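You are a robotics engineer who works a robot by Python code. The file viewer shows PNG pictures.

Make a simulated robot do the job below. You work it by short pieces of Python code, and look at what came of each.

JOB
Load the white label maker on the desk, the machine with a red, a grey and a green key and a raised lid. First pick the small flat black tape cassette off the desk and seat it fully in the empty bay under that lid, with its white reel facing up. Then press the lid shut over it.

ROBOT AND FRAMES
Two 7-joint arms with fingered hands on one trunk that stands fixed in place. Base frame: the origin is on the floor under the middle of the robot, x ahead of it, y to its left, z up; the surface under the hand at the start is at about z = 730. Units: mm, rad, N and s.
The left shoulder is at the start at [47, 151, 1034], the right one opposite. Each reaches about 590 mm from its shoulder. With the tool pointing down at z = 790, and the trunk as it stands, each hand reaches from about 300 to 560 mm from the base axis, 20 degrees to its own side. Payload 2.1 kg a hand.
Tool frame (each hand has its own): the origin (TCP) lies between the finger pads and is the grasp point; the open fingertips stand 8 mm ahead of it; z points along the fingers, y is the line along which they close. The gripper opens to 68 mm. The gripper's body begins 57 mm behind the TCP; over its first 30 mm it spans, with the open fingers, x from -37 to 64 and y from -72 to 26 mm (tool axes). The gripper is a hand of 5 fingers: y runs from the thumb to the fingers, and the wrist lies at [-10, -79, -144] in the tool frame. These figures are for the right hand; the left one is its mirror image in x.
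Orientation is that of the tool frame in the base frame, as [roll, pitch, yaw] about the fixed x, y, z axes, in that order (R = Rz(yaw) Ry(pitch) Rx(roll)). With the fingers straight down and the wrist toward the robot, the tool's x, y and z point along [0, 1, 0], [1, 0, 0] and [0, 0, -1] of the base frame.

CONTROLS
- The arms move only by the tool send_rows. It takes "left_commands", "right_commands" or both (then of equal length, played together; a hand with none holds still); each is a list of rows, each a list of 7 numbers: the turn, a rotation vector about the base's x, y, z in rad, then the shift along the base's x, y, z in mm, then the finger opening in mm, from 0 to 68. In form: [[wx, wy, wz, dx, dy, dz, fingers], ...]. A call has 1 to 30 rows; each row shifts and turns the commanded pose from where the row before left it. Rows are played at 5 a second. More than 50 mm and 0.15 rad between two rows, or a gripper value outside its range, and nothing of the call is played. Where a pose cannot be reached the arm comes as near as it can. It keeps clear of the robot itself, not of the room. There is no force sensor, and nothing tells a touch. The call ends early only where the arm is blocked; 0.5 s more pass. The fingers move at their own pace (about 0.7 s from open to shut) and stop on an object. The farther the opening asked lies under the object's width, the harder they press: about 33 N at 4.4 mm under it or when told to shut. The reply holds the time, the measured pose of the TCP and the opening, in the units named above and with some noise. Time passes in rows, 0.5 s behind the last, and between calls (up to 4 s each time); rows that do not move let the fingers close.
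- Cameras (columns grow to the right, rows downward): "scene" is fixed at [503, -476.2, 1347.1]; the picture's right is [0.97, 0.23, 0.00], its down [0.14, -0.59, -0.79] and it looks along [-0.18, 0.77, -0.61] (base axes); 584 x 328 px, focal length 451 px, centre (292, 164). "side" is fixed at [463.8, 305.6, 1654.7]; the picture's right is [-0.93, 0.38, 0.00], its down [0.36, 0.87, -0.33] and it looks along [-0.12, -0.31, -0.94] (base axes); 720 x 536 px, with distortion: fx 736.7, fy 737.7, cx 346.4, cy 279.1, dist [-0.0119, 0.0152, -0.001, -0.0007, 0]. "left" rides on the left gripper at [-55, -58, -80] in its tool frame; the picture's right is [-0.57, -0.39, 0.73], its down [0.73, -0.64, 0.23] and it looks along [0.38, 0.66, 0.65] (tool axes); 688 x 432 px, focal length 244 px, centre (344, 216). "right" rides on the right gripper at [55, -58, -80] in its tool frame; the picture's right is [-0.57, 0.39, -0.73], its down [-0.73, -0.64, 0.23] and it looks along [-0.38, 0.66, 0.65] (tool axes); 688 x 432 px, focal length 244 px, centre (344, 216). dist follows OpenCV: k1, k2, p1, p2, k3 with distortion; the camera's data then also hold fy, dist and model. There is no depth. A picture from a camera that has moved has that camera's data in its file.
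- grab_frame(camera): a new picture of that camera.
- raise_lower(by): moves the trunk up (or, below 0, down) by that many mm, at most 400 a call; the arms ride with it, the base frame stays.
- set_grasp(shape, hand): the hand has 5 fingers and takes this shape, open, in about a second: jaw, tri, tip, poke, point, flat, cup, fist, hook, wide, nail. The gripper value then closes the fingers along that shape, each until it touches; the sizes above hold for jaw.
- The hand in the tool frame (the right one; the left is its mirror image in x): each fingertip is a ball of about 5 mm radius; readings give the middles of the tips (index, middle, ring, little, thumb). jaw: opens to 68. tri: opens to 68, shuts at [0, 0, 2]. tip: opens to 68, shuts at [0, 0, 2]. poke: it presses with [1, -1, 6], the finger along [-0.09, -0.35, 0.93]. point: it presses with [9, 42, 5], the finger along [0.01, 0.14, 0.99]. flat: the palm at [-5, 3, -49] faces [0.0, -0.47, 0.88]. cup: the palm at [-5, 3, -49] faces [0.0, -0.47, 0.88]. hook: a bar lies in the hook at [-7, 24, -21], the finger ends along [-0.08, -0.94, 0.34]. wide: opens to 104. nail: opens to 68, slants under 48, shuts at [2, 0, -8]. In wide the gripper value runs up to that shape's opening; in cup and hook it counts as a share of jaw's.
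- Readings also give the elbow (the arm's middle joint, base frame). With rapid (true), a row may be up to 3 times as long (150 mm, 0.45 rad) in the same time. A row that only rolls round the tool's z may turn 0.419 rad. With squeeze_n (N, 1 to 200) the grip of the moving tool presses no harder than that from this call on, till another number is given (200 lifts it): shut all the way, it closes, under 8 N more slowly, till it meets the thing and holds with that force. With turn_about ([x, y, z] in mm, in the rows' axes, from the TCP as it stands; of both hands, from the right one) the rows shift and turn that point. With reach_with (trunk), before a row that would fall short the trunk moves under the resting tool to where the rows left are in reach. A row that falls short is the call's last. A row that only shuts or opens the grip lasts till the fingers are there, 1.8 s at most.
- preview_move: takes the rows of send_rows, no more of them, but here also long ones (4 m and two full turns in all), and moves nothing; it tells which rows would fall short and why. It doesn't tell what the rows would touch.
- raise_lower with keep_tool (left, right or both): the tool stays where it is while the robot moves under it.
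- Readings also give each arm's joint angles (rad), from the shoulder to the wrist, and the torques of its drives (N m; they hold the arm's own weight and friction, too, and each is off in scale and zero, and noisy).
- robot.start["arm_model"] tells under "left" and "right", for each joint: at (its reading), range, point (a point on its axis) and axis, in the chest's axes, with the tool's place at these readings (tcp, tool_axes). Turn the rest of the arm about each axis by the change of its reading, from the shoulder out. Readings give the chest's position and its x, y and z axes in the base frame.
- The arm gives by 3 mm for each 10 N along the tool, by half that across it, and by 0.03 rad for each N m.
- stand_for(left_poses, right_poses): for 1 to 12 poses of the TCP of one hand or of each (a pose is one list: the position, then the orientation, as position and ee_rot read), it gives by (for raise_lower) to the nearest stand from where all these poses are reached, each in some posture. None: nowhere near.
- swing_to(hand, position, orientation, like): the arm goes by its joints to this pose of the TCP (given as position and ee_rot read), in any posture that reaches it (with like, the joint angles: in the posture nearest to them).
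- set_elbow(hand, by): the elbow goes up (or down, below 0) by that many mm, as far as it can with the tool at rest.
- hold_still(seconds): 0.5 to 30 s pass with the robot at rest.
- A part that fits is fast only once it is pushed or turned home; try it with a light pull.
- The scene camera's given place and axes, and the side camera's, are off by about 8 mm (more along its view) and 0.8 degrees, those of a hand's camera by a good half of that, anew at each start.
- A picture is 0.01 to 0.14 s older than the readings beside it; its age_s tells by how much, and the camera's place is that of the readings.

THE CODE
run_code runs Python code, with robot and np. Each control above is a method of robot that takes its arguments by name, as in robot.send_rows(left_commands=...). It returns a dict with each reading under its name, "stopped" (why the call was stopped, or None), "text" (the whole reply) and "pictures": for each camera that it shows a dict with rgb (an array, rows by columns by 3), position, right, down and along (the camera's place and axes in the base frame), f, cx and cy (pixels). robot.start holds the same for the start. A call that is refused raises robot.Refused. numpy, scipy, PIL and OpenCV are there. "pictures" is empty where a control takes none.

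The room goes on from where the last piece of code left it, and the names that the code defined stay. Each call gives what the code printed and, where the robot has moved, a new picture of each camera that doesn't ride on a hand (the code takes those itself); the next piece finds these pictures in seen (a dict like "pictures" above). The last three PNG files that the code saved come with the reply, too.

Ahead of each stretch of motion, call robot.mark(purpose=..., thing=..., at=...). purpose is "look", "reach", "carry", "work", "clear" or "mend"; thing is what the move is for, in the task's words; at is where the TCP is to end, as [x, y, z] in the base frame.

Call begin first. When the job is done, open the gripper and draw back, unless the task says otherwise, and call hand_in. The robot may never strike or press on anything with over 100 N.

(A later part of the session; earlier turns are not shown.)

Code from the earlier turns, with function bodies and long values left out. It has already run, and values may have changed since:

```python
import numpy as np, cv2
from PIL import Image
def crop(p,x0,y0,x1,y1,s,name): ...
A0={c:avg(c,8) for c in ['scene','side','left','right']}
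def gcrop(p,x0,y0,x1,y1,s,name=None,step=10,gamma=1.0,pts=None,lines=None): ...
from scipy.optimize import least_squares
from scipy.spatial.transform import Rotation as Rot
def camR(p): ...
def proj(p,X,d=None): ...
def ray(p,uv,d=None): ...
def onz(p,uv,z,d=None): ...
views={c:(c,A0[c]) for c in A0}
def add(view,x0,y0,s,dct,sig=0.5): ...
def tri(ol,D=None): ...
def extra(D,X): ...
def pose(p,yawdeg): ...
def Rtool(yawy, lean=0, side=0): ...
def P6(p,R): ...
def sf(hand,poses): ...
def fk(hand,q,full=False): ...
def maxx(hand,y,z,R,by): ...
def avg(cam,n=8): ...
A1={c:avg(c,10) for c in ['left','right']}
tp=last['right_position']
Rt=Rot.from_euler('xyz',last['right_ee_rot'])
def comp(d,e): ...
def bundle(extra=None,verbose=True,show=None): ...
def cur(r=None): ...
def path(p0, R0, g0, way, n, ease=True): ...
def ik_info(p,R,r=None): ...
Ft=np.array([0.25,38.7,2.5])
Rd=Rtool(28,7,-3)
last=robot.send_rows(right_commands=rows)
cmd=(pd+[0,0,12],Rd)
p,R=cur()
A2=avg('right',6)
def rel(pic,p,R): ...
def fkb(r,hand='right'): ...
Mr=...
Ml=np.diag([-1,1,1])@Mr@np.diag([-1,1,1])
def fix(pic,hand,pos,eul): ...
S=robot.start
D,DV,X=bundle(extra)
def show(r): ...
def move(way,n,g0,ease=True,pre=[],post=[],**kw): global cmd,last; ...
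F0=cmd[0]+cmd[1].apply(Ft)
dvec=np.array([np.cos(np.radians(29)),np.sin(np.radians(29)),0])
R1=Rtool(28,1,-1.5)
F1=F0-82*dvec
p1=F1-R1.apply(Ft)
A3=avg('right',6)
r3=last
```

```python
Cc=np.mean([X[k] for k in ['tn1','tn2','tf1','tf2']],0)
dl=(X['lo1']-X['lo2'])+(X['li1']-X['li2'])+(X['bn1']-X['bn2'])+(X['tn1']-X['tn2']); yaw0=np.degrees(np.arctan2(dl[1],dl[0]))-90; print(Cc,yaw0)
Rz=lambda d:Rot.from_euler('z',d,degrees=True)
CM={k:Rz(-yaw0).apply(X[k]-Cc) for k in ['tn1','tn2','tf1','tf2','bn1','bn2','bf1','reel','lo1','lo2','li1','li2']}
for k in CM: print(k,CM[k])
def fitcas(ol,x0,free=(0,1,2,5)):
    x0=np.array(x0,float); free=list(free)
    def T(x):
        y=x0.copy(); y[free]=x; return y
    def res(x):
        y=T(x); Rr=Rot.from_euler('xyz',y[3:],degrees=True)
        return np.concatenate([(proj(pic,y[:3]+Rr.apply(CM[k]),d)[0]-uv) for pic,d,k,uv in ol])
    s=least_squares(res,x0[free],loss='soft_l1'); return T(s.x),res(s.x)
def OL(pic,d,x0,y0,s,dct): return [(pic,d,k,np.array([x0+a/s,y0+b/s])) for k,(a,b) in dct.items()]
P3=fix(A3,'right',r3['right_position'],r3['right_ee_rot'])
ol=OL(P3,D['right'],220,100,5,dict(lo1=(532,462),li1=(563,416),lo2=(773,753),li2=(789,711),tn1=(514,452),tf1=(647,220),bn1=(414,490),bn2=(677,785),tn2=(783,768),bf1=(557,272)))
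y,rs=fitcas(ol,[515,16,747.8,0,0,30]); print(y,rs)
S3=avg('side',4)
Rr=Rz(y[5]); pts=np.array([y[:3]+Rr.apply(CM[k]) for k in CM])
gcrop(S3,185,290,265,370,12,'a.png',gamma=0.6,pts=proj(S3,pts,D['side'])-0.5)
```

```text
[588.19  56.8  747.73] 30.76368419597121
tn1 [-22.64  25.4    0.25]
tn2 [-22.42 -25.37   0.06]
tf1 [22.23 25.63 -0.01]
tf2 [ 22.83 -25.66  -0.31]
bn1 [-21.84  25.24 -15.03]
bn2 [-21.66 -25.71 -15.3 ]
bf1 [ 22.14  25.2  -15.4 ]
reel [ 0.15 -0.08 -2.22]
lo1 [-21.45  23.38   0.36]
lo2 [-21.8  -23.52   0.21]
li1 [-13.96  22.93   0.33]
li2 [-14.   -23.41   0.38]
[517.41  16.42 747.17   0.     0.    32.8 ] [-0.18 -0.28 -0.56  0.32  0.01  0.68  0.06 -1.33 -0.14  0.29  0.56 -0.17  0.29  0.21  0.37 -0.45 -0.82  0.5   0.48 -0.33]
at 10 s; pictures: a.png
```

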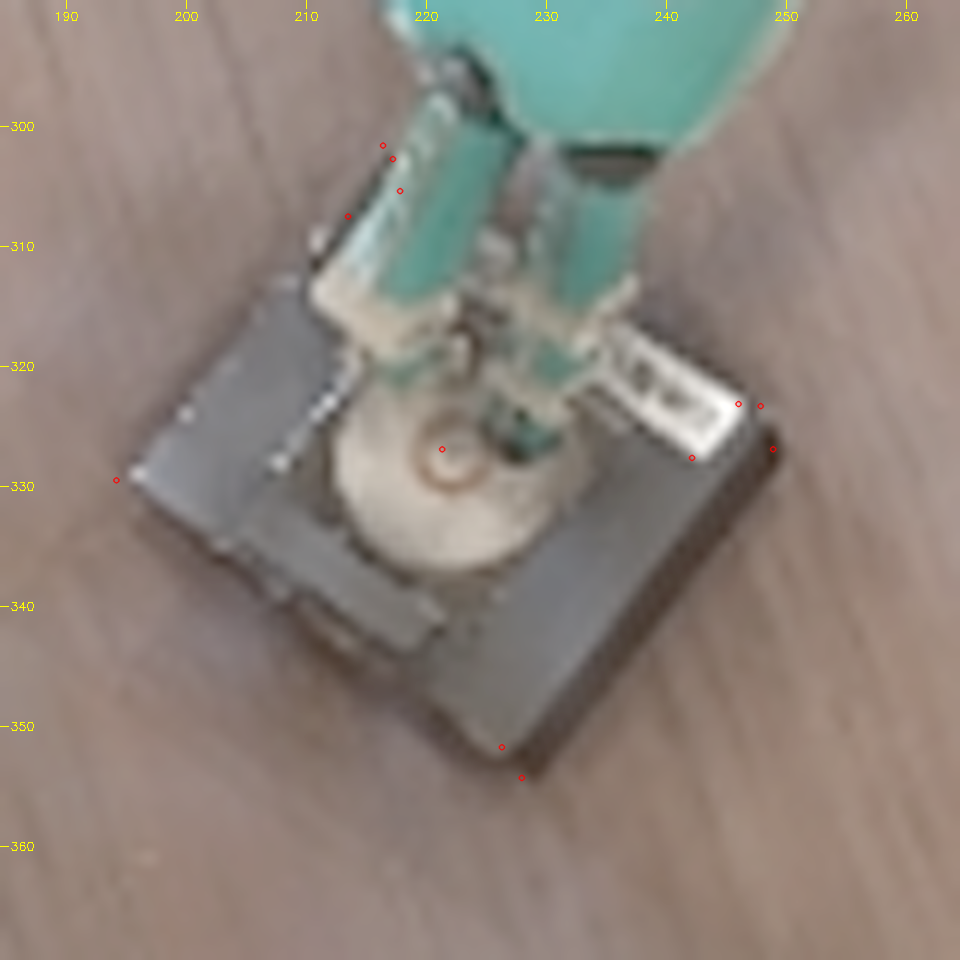

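```python
S3=avg('side',12)
a=gcrop(S3,190,318,236,360,16,gamma=0.55)
b=gcrop(A0['side'],146,367,192,409,16,gamma=0.55)
Image.fromarray(np.hstack([a,b])).save('a.png')
a=gcrop(A3,340,140,395,195,13,gamma=0.55)
b=gcrop(A1['right'],295,62,350,117,13,gamma=0.55)
Image.fromarray(np.hstack([a,b])).save('b.png')
```

```text
at 10 s; pictures: a.png, b.png
```

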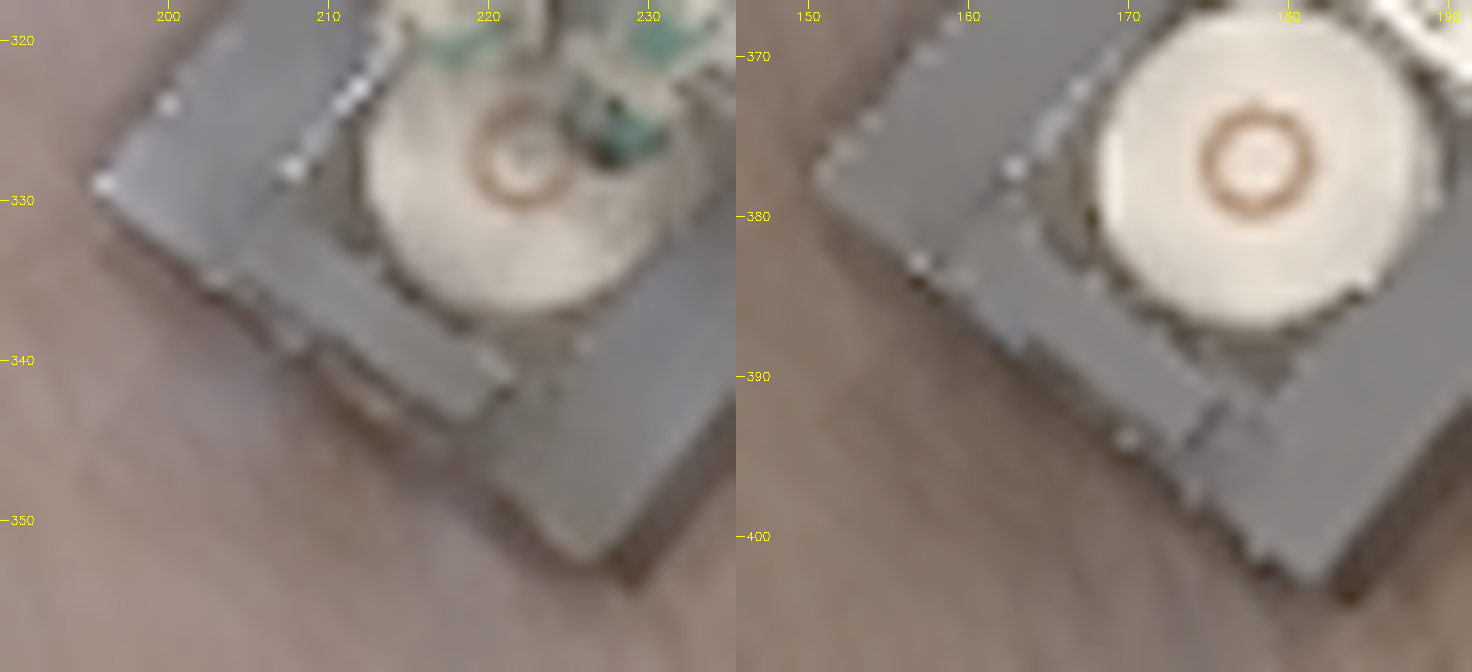

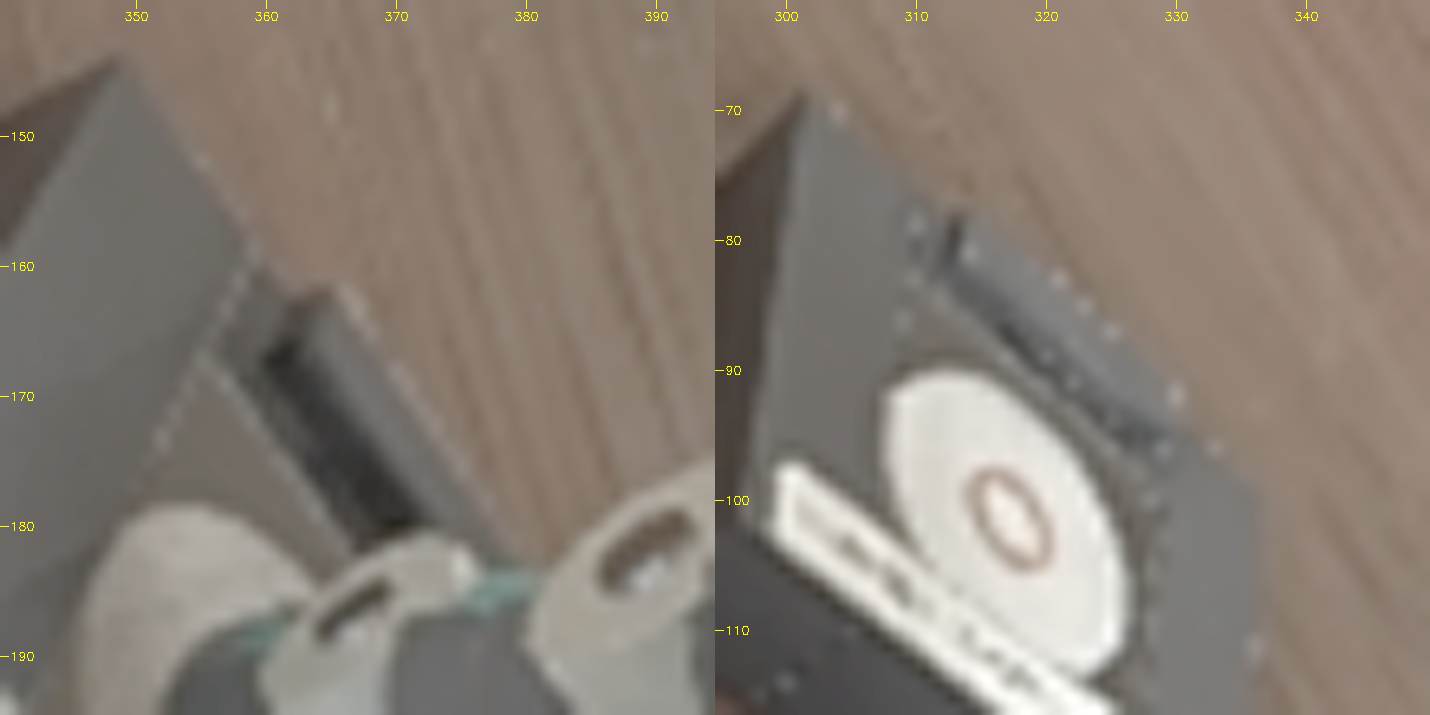

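```python
Cn=np.array([517.2,16.7,0]); yawc=32.8
uc=np.array([np.cos(np.radians(yawc)),np.sin(np.radians(yawc)),0])
Rg=Rtool(yawc,0,0)
off=np.array([0.4,0.3,-1.9])
pg=Cn+[0,0,746.0]-off
way=[(cmd[0]+[0,0,8]+1.5*uc,cmd[1],68),(pg-26*uc+[0,0,17.5],Rtool(31,0.3,-0.5),68),(pg-5*uc+[0,0,13],Rg,66),(pg,Rg,58)]
print(np.array(path(cmd[0],cmd[1],68,way,8)))
robot.mark(purpose='reach',thing='tape cassette',at=[517.2,16.7,746.0])
move(way,8,68)
A4=avg('right',6); r4=last
P4=fix(A4,'right',r4['right_position'],r4['right_ee_rot'])
pts=np.array([y[:3]+Rz(y[5]).apply(CM[k]) for k in CM])
gcrop(A4,220,130,460,380,5,'a.png',gamma=0.6,pts=proj(P4,pts,D['right'])-0.5)
```

```text
[[ 0.    0.    0.    0.36  0.27  4.64 68.  ]
 [ 0.    0.    0.    2.25  1.13  4.66 68.  ]
 [ 0.01  0.01  0.03  9.09  3.23  2.93 68.  ]
 [ 0.    0.01  0.03 10.31  4.75  0.42 67.91]
 [ 0.    0.01  0.02  9.57  6.35 -2.11 66.99]
 [ 0.    0.    0.    5.32  3.63 -3.59 65.22]
 [ 0.    0.    0.    2.39  1.54 -6.85 60.98]
 [ 0.    0.    0.    0.68  0.44 -4.72 58.  ]]
t 12.5 stopped None tcp [516.1  15.1 745.2] eul [-179.97    0.06  122.78] open 61.2 elbow [297.4, -156.9, 835.1]
 tips tool [[5.4, 31.0, 4.2], [-6.6, 34.4, 2.3], [-15.1, -5.0, -36.1], [-23.8, -5.4, -39.7], [-0.6, -34.2, 2.0]]
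 tips base [[539.2, 36.4, 741.0], [548.6, 28.2, 742.9], [520.1, -0.3, 781.3], [524.4, -7.8, 784.9], [487.7, -3.9, 743.2]]
 q [1.726, 0.131, -1.098, 0.995, 1.086, -1.257, 0.208]  tq [5.7, 0.15, 1.72, 0.81, 0.05, 0.15, 0.02]
 err [-0.7 -1.3 -2.7] [-0.07 -0.   -0.02]
at 12 s; pictures: scene, side, a.png
```

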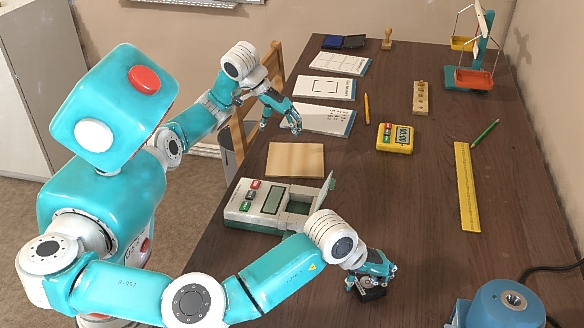

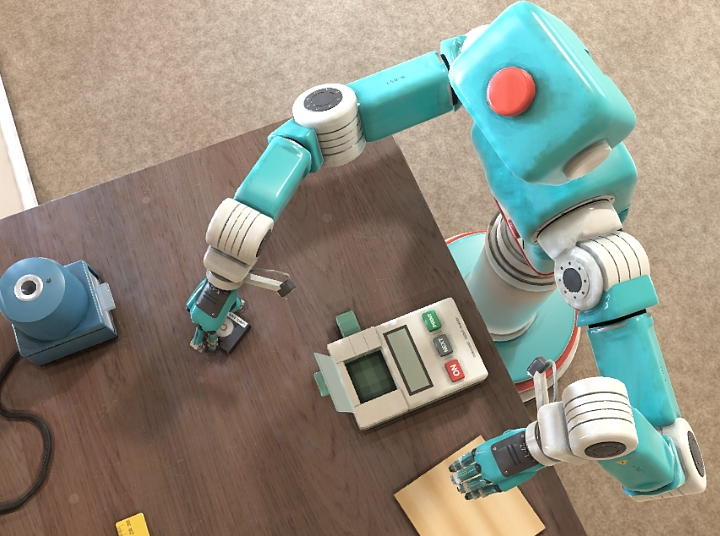

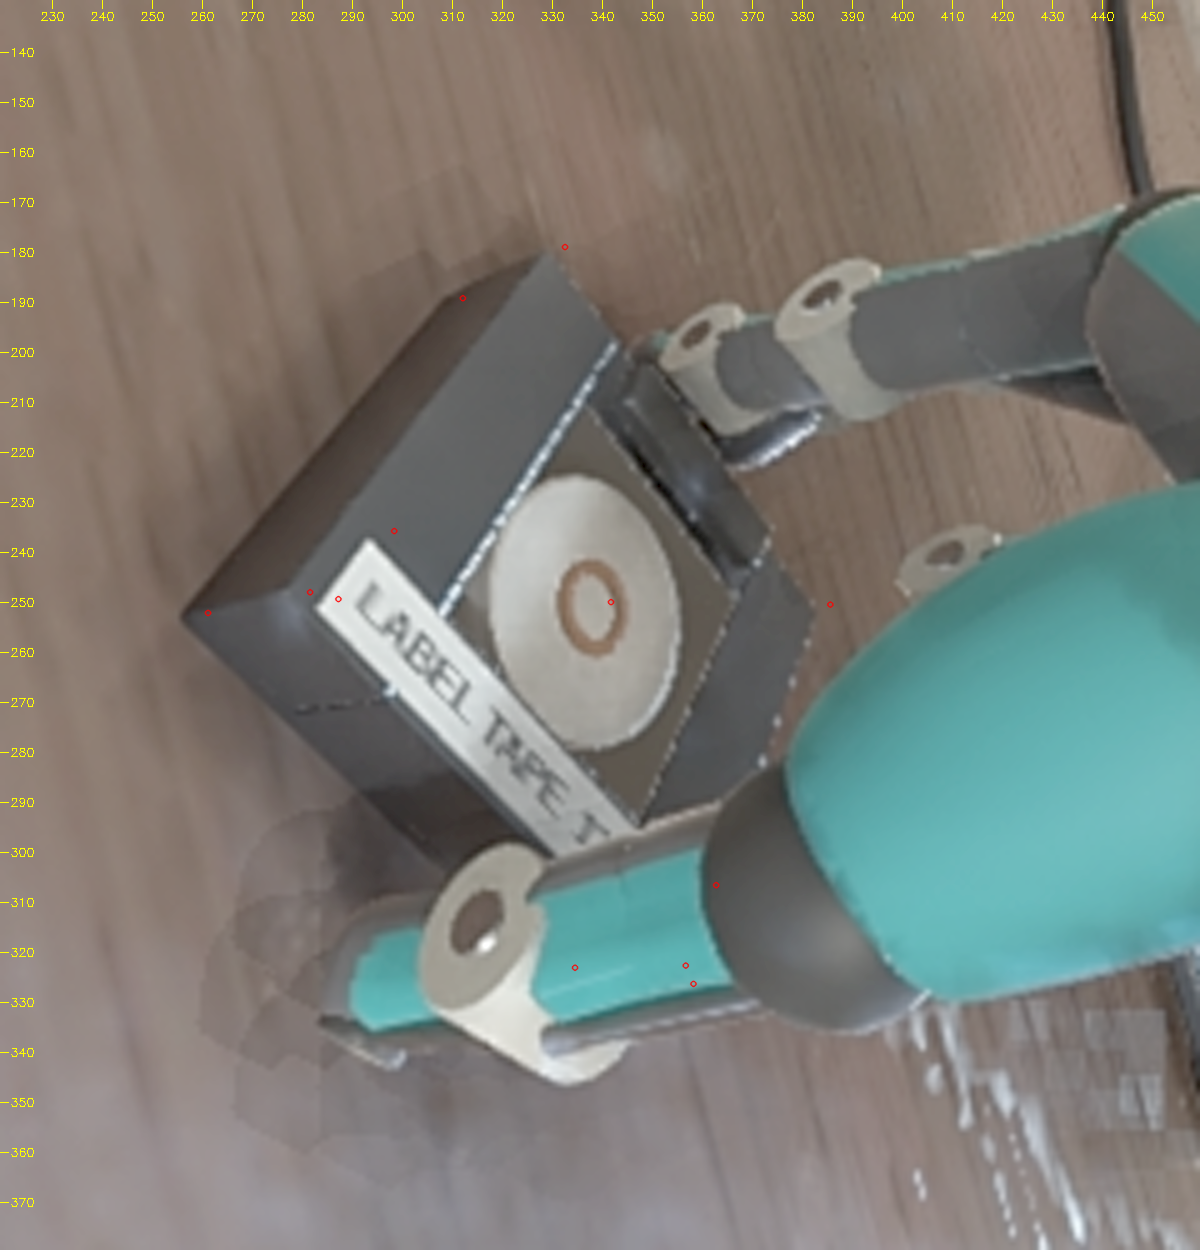

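```python
ol=OL(P4,D['right'],220,130,5,dict(lo1=(315,606),li1=(368,537),tn1=(288,597),tf1=(547,248),bn1=(178,616),bf1=(447,298),reel=(591,607),tf2=(817,605)))
y4,rs=fitcas(ol,[515,16,747.8,0,0,30]); print(y4,rs)
p,R=cur(r4); print('in tool',R.inv().apply(y4[:3]-p))
y4b,rs=fitcas(ol,[515,16,747.8,0,0,30],free=range(6)); print(y4b,rs)
S4=avg('side',4)
pts=np.array([y[:3]+Rz(y[5]).apply(CM[k]) for k in CM])
a=gcrop(S4,185,290,265,370,8,gamma=0.6,pts=proj(S4,pts,D['side'])-0.5)
b=gcrop(S3,185,290,265,370,8,gamma=0.6,pts=proj(S4,pts,D['side'])-0.5)
Image.fromarray(np.hstack([a,b])).save('a.png')
SC=avg('scene',4)
tips=R.apply(r4['right_fingertips'])+p
gcrop(SC,330,240,410,310,12,'b.png',gamma=0.7,pts=np.r_[proj(SC,pts[:7],D['scene']),proj(SC,tips[[0,1,4]],D['scene'])]-0.5)
print(fkb(r4)[0],p)
```

```text
[515.67  16.65 746.5    0.     0.    32.95] [-0.45 -0.28  0.47 -0.32 -0.86  0.18 -0.07 -0.1   1.09  0.41 -0.37  0.21  0.42 -0.3  -0.01  0.31]
in tool [ 1.54  0.47 -1.3 ]
[515.59  16.62 746.48   0.48  -0.1   32.97] [-0.38 -0.16  0.57 -0.24 -0.78  0.3   0.17 -0.2   0.94  0.25 -0.33 -0.09  0.28 -0.23 -0.37  0.41]
[510.77  13.09 748.24] [516.1  15.1 745.2]
at 12 s; pictures: a.png, b.png
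```

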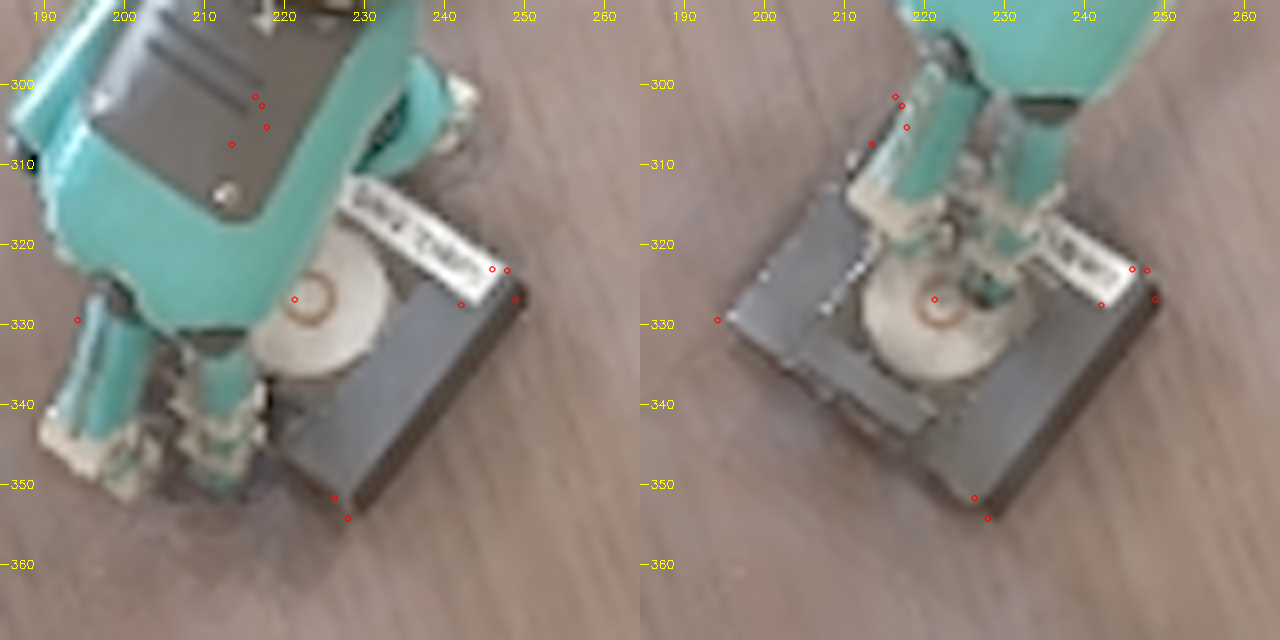

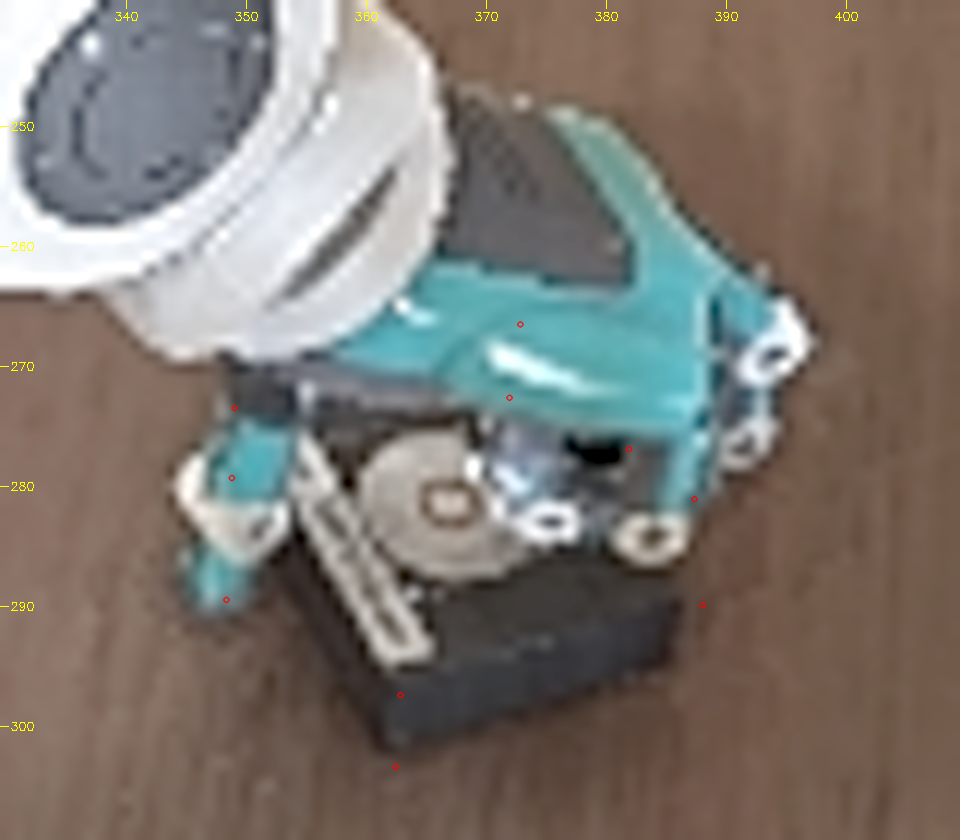

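```python
last=robot.send_rows(right_commands=[[0,0,0,0,0,0,0]],squeeze_n=12); show(last)
A5=avg('right',6); r5=last
P5=fix(A5,'right',r5['right_position'],r5['right_ee_rot'])
p,R=cur()
pts=np.array([y4[:3]+Rz(y4[5]).apply(CM[k]) for k in CM])
gcrop(A5,220,130,460,380,5,'a.png',gamma=0.6,pts=proj(P4,pts,D['right'])-0.5)
```

```text
t 14.1 stopped None tcp [516.6  15.3 745.2] eul [-179.97    0.06  122.78] open 46.1 elbow [294.7, -154.8, 837.2]
 tips tool [[5.6, 27.1, 5.8], [-5.8, 25.1, 2.0], [-16.0, -4.8, -40.3], [-23.3, -5.4, -44.1], [-0.3, -25.9, 2.0]]
 tips base [[536.4, 34.7, 739.4], [540.8, 24.0, 743.2], [521.2, -0.7, 785.5], [524.7, -7.2, 789.3], [495.0, 1.0, 743.2]]
 q [1.728, 0.129, -1.096, 0.993, 1.087, -1.257, 0.209]  tq [5.8, 0.04, 1.55, 0.78, 0.03, 0.16, -0.03]
at 14 s; pictures: scene, side, a.png
```

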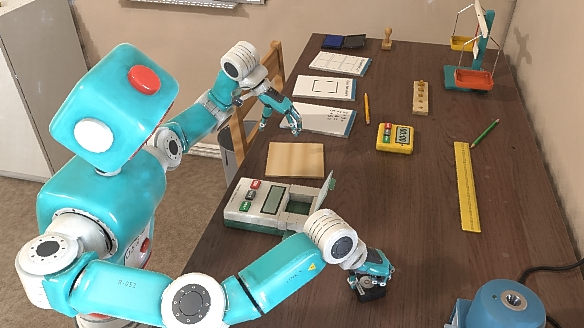

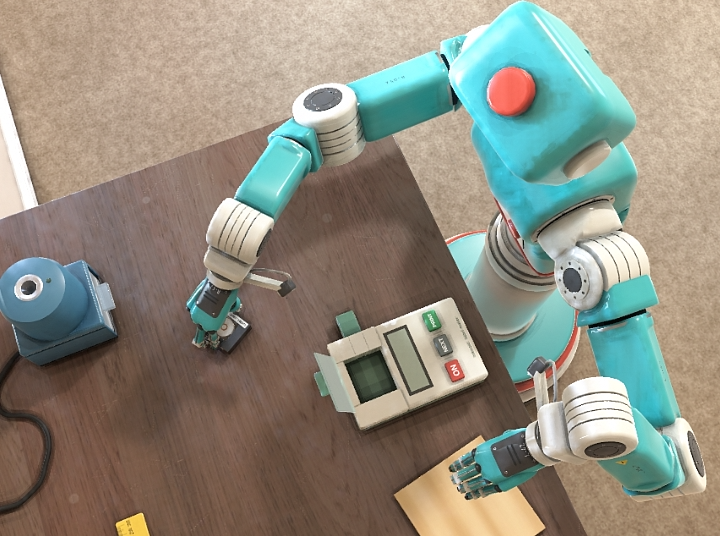

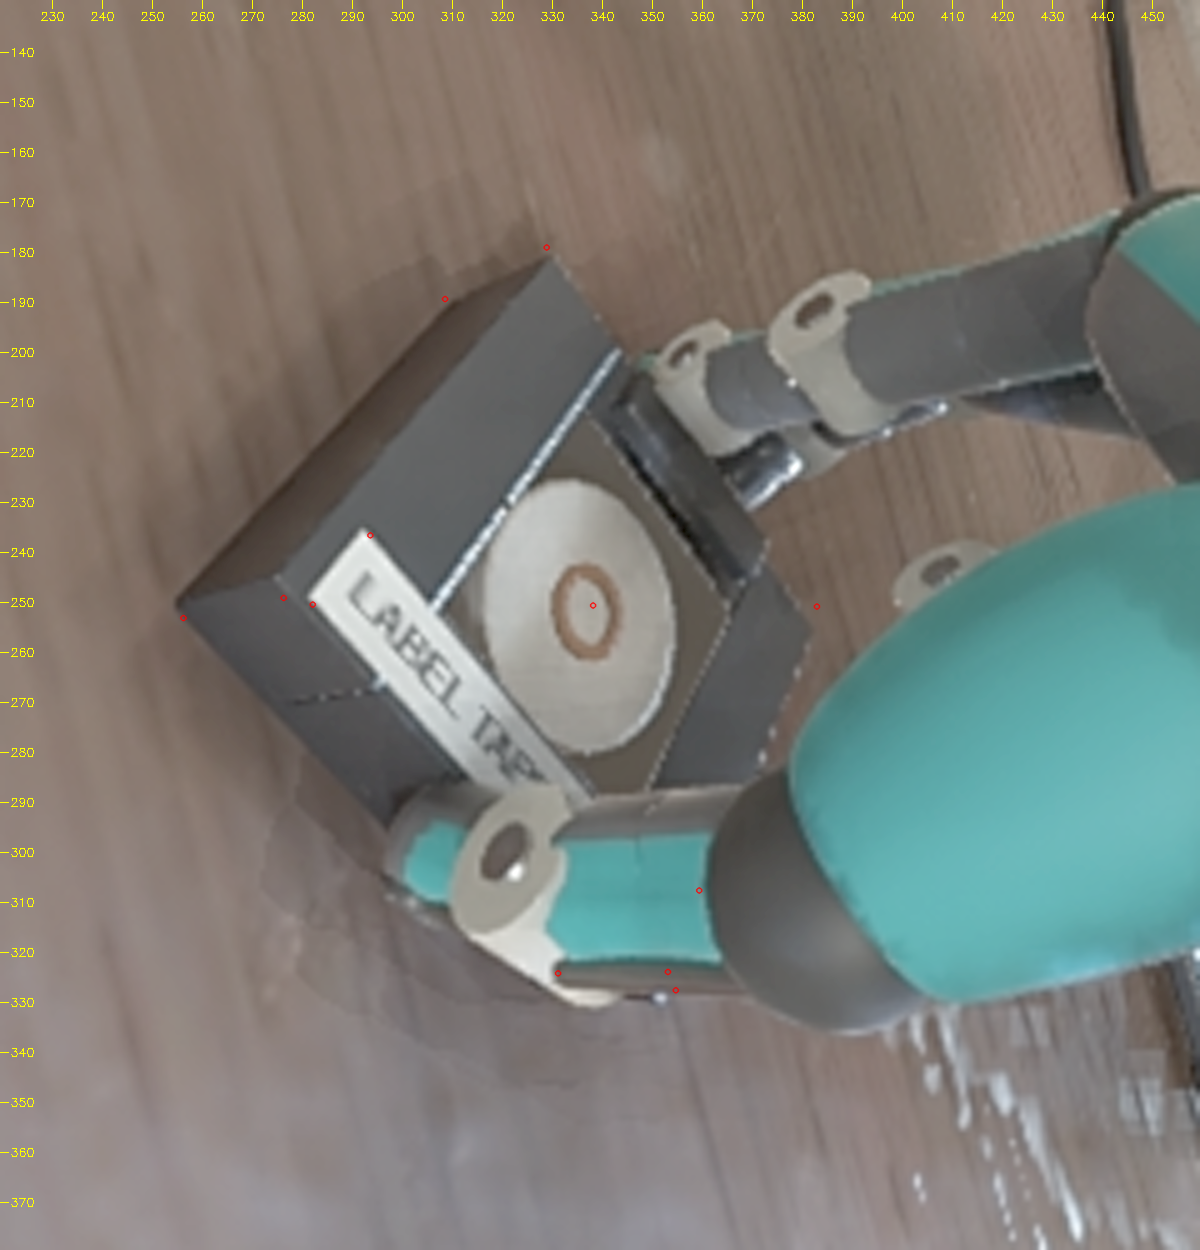

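```python
ol=OL(P5,D['right'],220,130,5,dict(lo1=(306,596),li1=(363,528),tn1=(277,577),tf1=(552,252),bn1=(171,606),reel=(586,612),tf2=(815,632)))
y5,rs=fitcas(ol,[515,16,747.8,0,0,30],free=range(6)); print(y5,rs)
p,R=cur(r5); print('in tool',R.inv().apply(y5[:3]-p))
y5b,rs=fitcas(ol,[515,16,747.8,0,0,30]); print(y5b,rs)
dyaw=y5[5]-yawc
Rb=Rtool(-dyaw,0,0); pb=np.array([366.5,148.5,801.0])-off
way=[(cmd[0]+[-2,-1,22],cmd[1],0),(np.array([445,22,803.]),Rtool(20,0,0),0),(np.array([372,78,808.]),Rtool(5-dyaw,0,0),0),(pb,Rb,0)]
rows=path(cmd[0],cmd[1],0,way,14)
print(np.c_[np.array(rows),cmd[0]+np.cumsum(np.array(rows)[:,3:6],0)])
print(robot.preview_move(right_commands=rows+[[0,0,0,0,0,-18,0]])['text'])
```

```text
[514.48  16.41 747.23   0.38   0.98  30.01] [-0.32 -0.96  0.52 -0.47 -0.37  1.08  0.13  0.21  0.05  0.11  0.38  0.43 -0.33 -0.36]
in tool [ 2.08 -1.18 -2.03]
[515.15  16.39 746.52   0.     0.    30.03] [-0.71 -0.85  0.18 -0.25 -0.73  1.23  0.35  0.53  0.63 -0.12  0.3   0.25  0.08 -0.65]
[[  0.     0.     0.    -0.3   -0.51   8.52   0.   516.5   15.89 756.42]
 [  0.     0.     0.    -1.44  -0.48  12.21   0.   515.06  15.41 768.63]
 [ -0.    -0.    -0.02  -6.62   0.3   10.68   0.   508.44  15.71 779.31]
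 [ -0.    -0.    -0.06 -18.34   1.3   10.99   0.   490.09  17.01 790.3 ]
 [ -0.    -0.    -0.09 -26.11   2.43   8.96   0.   463.98  19.44 799.26]
 [ -0.    -0.    -0.08 -24.18   3.71   4.31   0.   439.8   23.15 803.57]
 [  0.    -0.    -0.07 -25.11  10.63   2.13   0.   414.69  33.79 805.7 ]
 [  0.    -0.    -0.06 -24.13  17.09   1.5    0.   390.56  50.88 807.2 ]
 [  0.    -0.    -0.05 -15.75  19.23   0.73   0.   374.81  70.11 807.93]
 [  0.     0.    -0.04  -4.58  18.37  -0.13   0.   370.23  88.48 807.8 ]
 [  0.     0.    -0.03  -2.29  19.11  -1.08   0.   367.94 107.59 806.72]
 [  0.     0.    -0.02  -1.27  17.78  -1.49   0.   366.67 125.36 805.23]
 [  0.     0.    -0.01  -0.49  14.15  -1.4    0.   366.18 139.51 803.83]
 [  0.     0.    -0.01  -0.08   8.69  -0.93   0.   366.1  148.2  802.9 ]]
every row is in reach
right fingertips at the last pose, as now bent (base frame): [[392.0, 154.0, 779.0], [391.0, 143.0, 782.0], [361.0, 132.0, 824.0], [362.0, 124.0, 828.0], [341.0, 147.0, 782.0]]
at 14 s; pictures: scene, side
```

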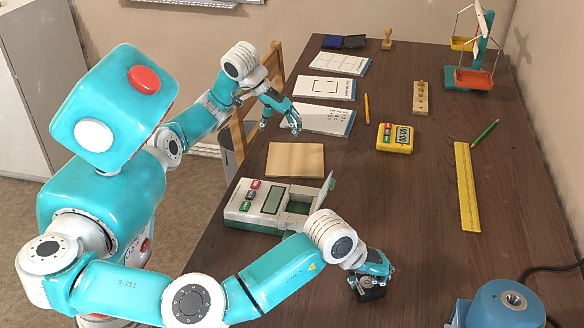

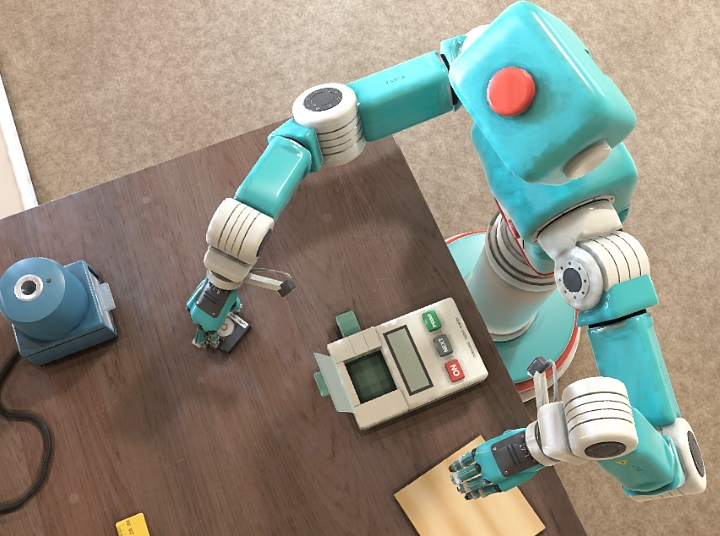

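```python
robot.mark(purpose='carry',thing='tape cassette to the bay of the label maker',at=[367,148.5,782])
last=robot.send_rows(right_commands=rows[:3]); show(last)
cmd=(cmd[0]+np.array(rows)[:3,3:6].sum(0),Rot.from_rotvec(np.array(rows)[:3,:3].sum(0))*cmd[1])
if 41<last['right_opening']<50:
    last=robot.send_rows(right_commands=rows[3:]); cmd=(pb,Rb); show(last)
    p,R=cur(); print(' err',p-cmd[0],np.degrees((R*cmd[1].inv()).as_rotvec()))
A6=avg('right',8); r6=last
P6_=fix(A6,'right',r6['right_position'],r6['right_ee_rot'])
mk=[k for k in X if k.startswith(('bay','lcd','bb_','m_f','lid'))]
gcrop(A6,100,60,460,400,4,'a.png',gamma=0.8,pts=proj(P6_,np.array([X[k] for k in mk]),D['right'])-0.5)
L6=avg('left',6)
gcrop(L6,340,0,688,200,4,'b.png')
```

```text
t 15.1 stopped None tcp [508.7  14.5 776.8] eul [-179.85    0.11  121.93] open 46.4 elbow [299.3, -160.4, 848.6]
 tips tool [[5.6, 27.1, 5.8], [-5.5, 25.4, 2.9], [-16.1, -4.9, -41.8], [-23.5, -4.6, -45.8], [-0.2, -24.6, 2.0]]
 tips base [[528.7, 33.6, 770.9], [533.2, 23.3, 773.8], [513.1, -1.6, 818.6], [517.3, -7.7, 822.7], [487.9, 1.3, 774.9]]
 q [1.791, 0.141, -1.068, 1.042, 1.103, -1.347, 0.255]  tq [6.16, 0.31, 1.69, 0.93, 0.03, 0.13, 0.01]
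t 18.5 stopped None tcp [364.1 147.6 802. ] eul [179.68   0.11  93.22] open 46.2 elbow [264.2, -72.0, 930.2]
 tips tool [[5.6, 27.1, 5.8], [-5.5, 25.4, 2.9], [-16.1, -4.9, -41.8], [-23.5, -4.6, -45.8], [-0.2, -24.6, 2.0]]
 tips base [[390.9, 154.7, 796.3], [389.8, 143.5, 799.3], [359.9, 131.3, 843.8], [360.6, 124.0, 847.8], [339.6, 146.0, 799.9]]
 q [2.248, -0.26, -1.532, 1.319, 1.328, -1.574, 1.527]  tq [4.05, 1.98, 1.64, -0.26, -0.14, 0.05, 0.01]
 err [-2.  -0.6 -0.9] [-0.1  -0.33  0.43]
at 19 s; pictures: scene, side, a.png, b.png
```

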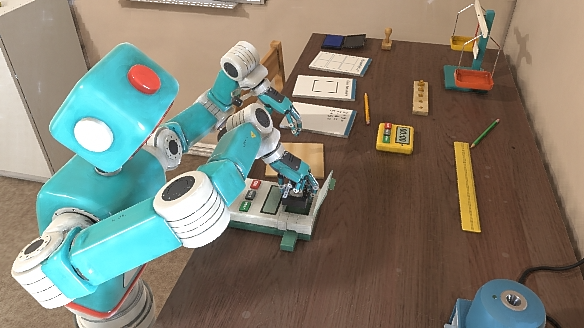

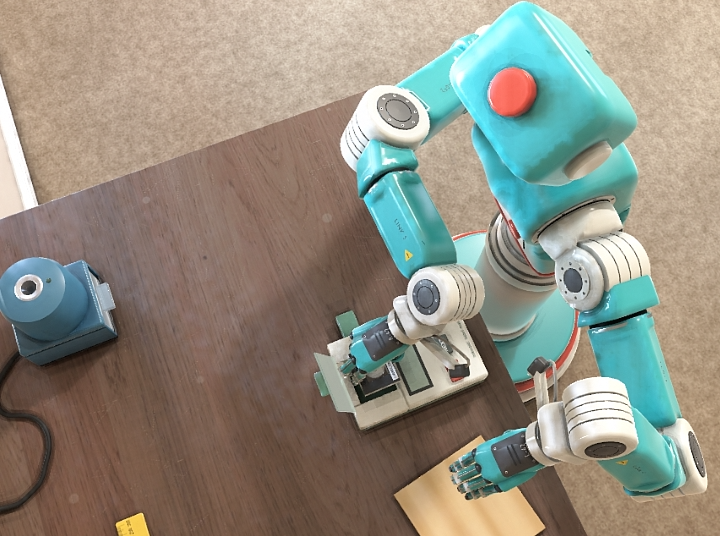

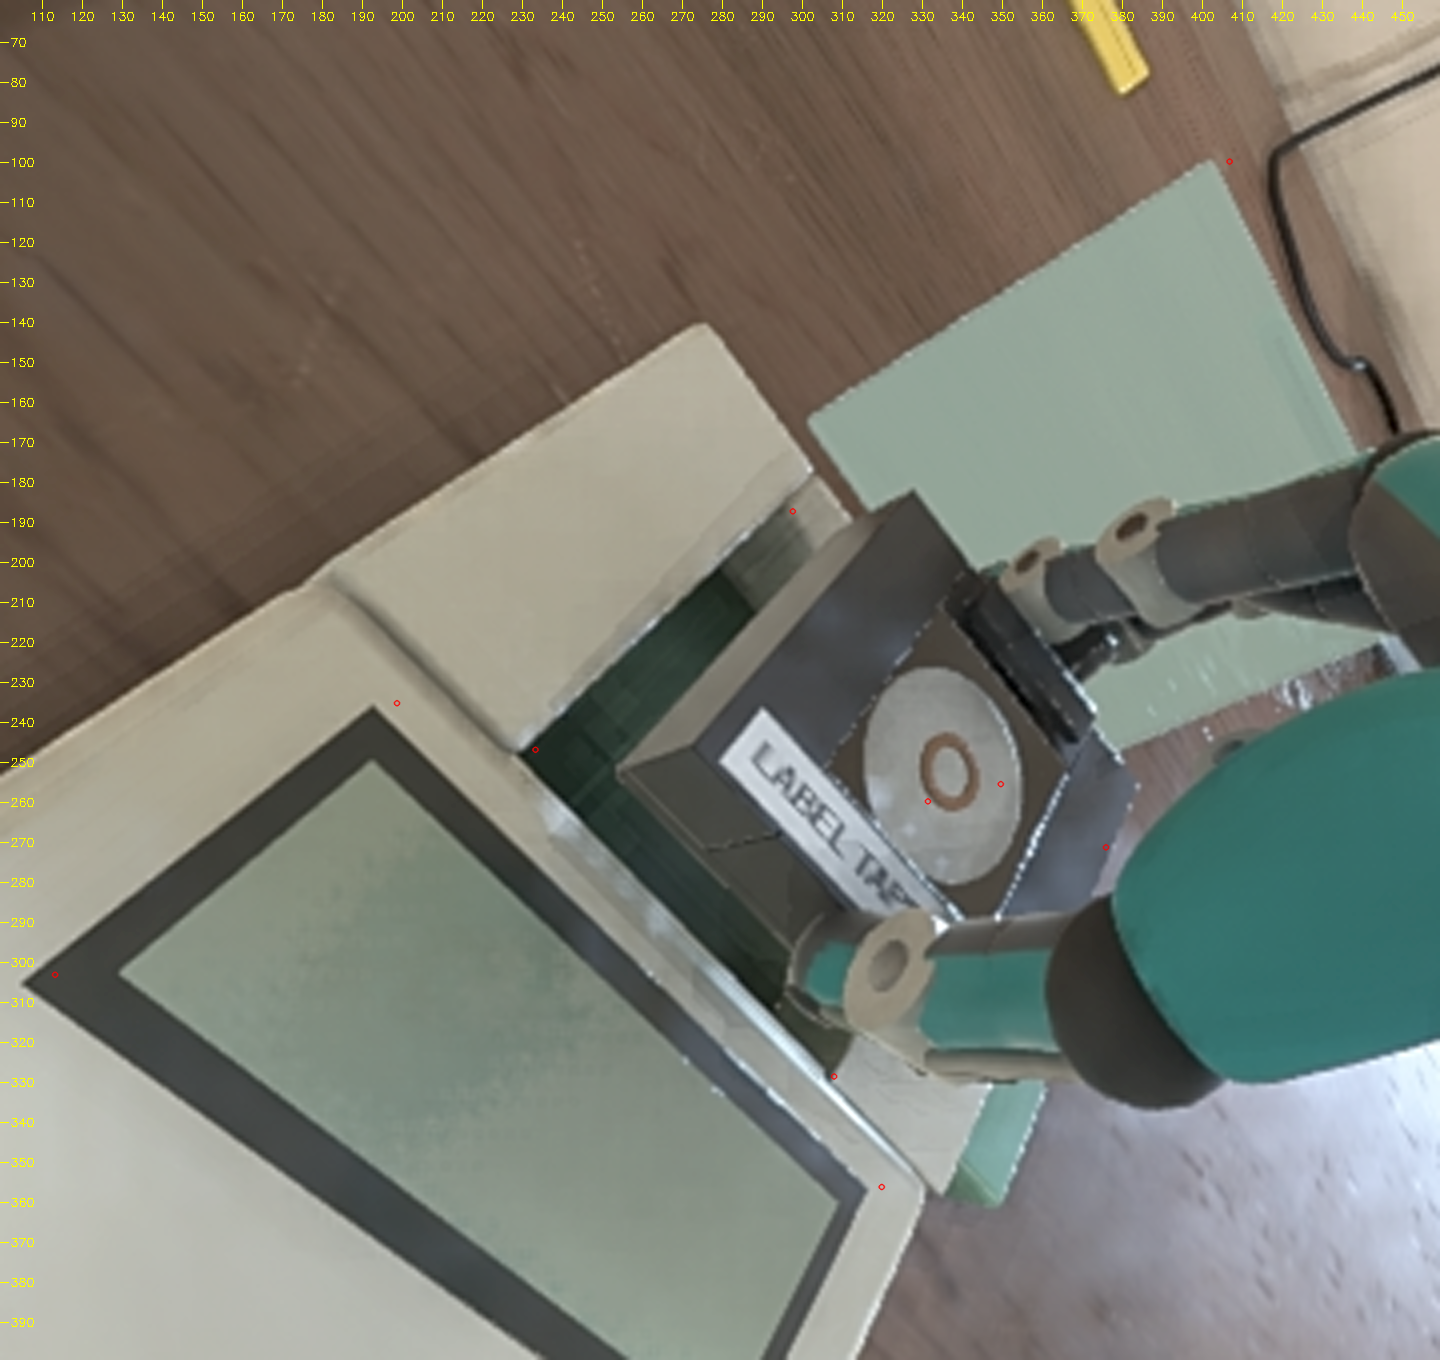

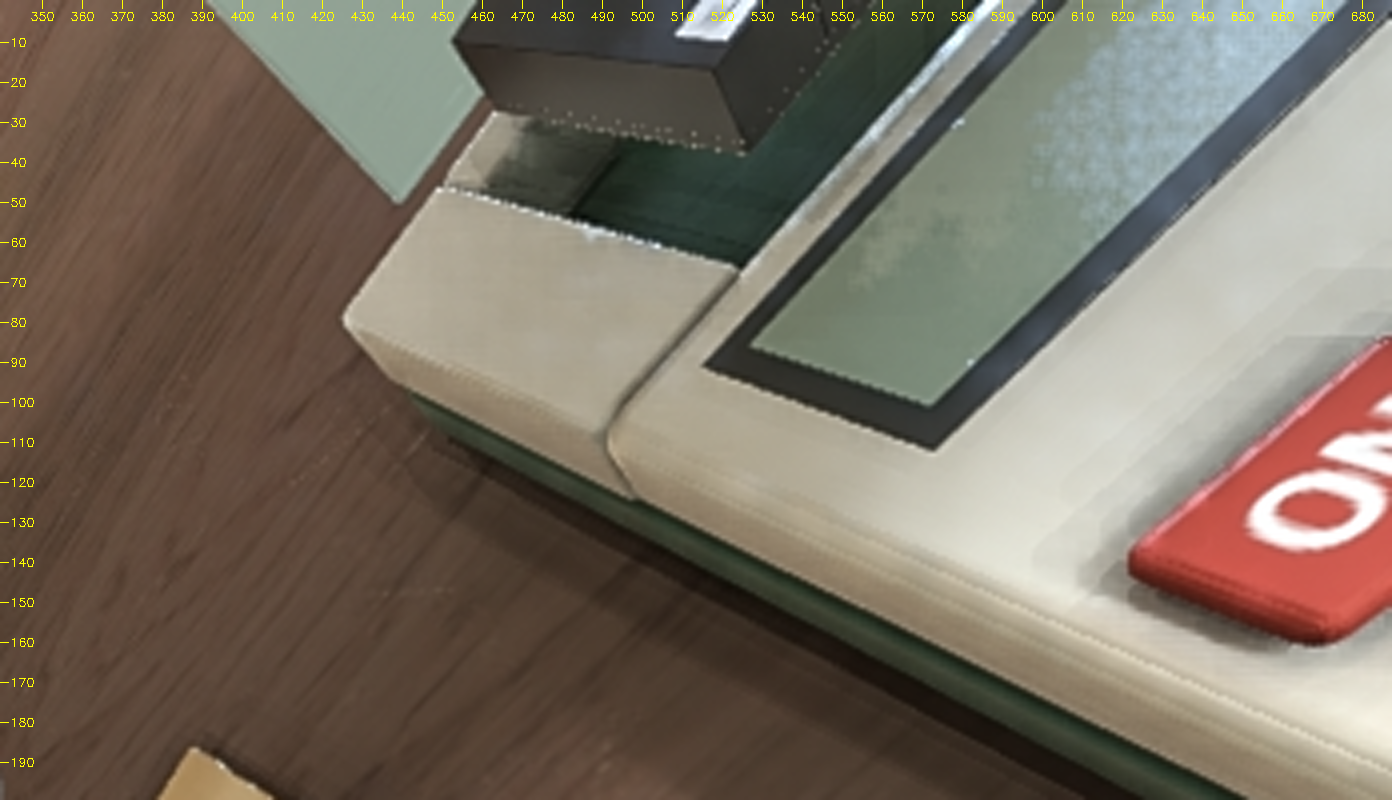

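```python
S6=avg('side',10); SC6=avg('scene',10)
gcrop(A6,215,165,345,290,10,'a.png',gamma=0.7)
gcrop(L6,440,0,590,100,9,'b.png',gamma=0.7)
a=gcrop(S6,340,345,410,415,10,gamma=0.7)
b=gcrop(SC6,265,165,335,235,10,gamma=0.7)
Image.fromarray(np.hstack([a,b])).save('c.png')
```

```text
at 19 s; pictures: a.png, b.png, c.png
```

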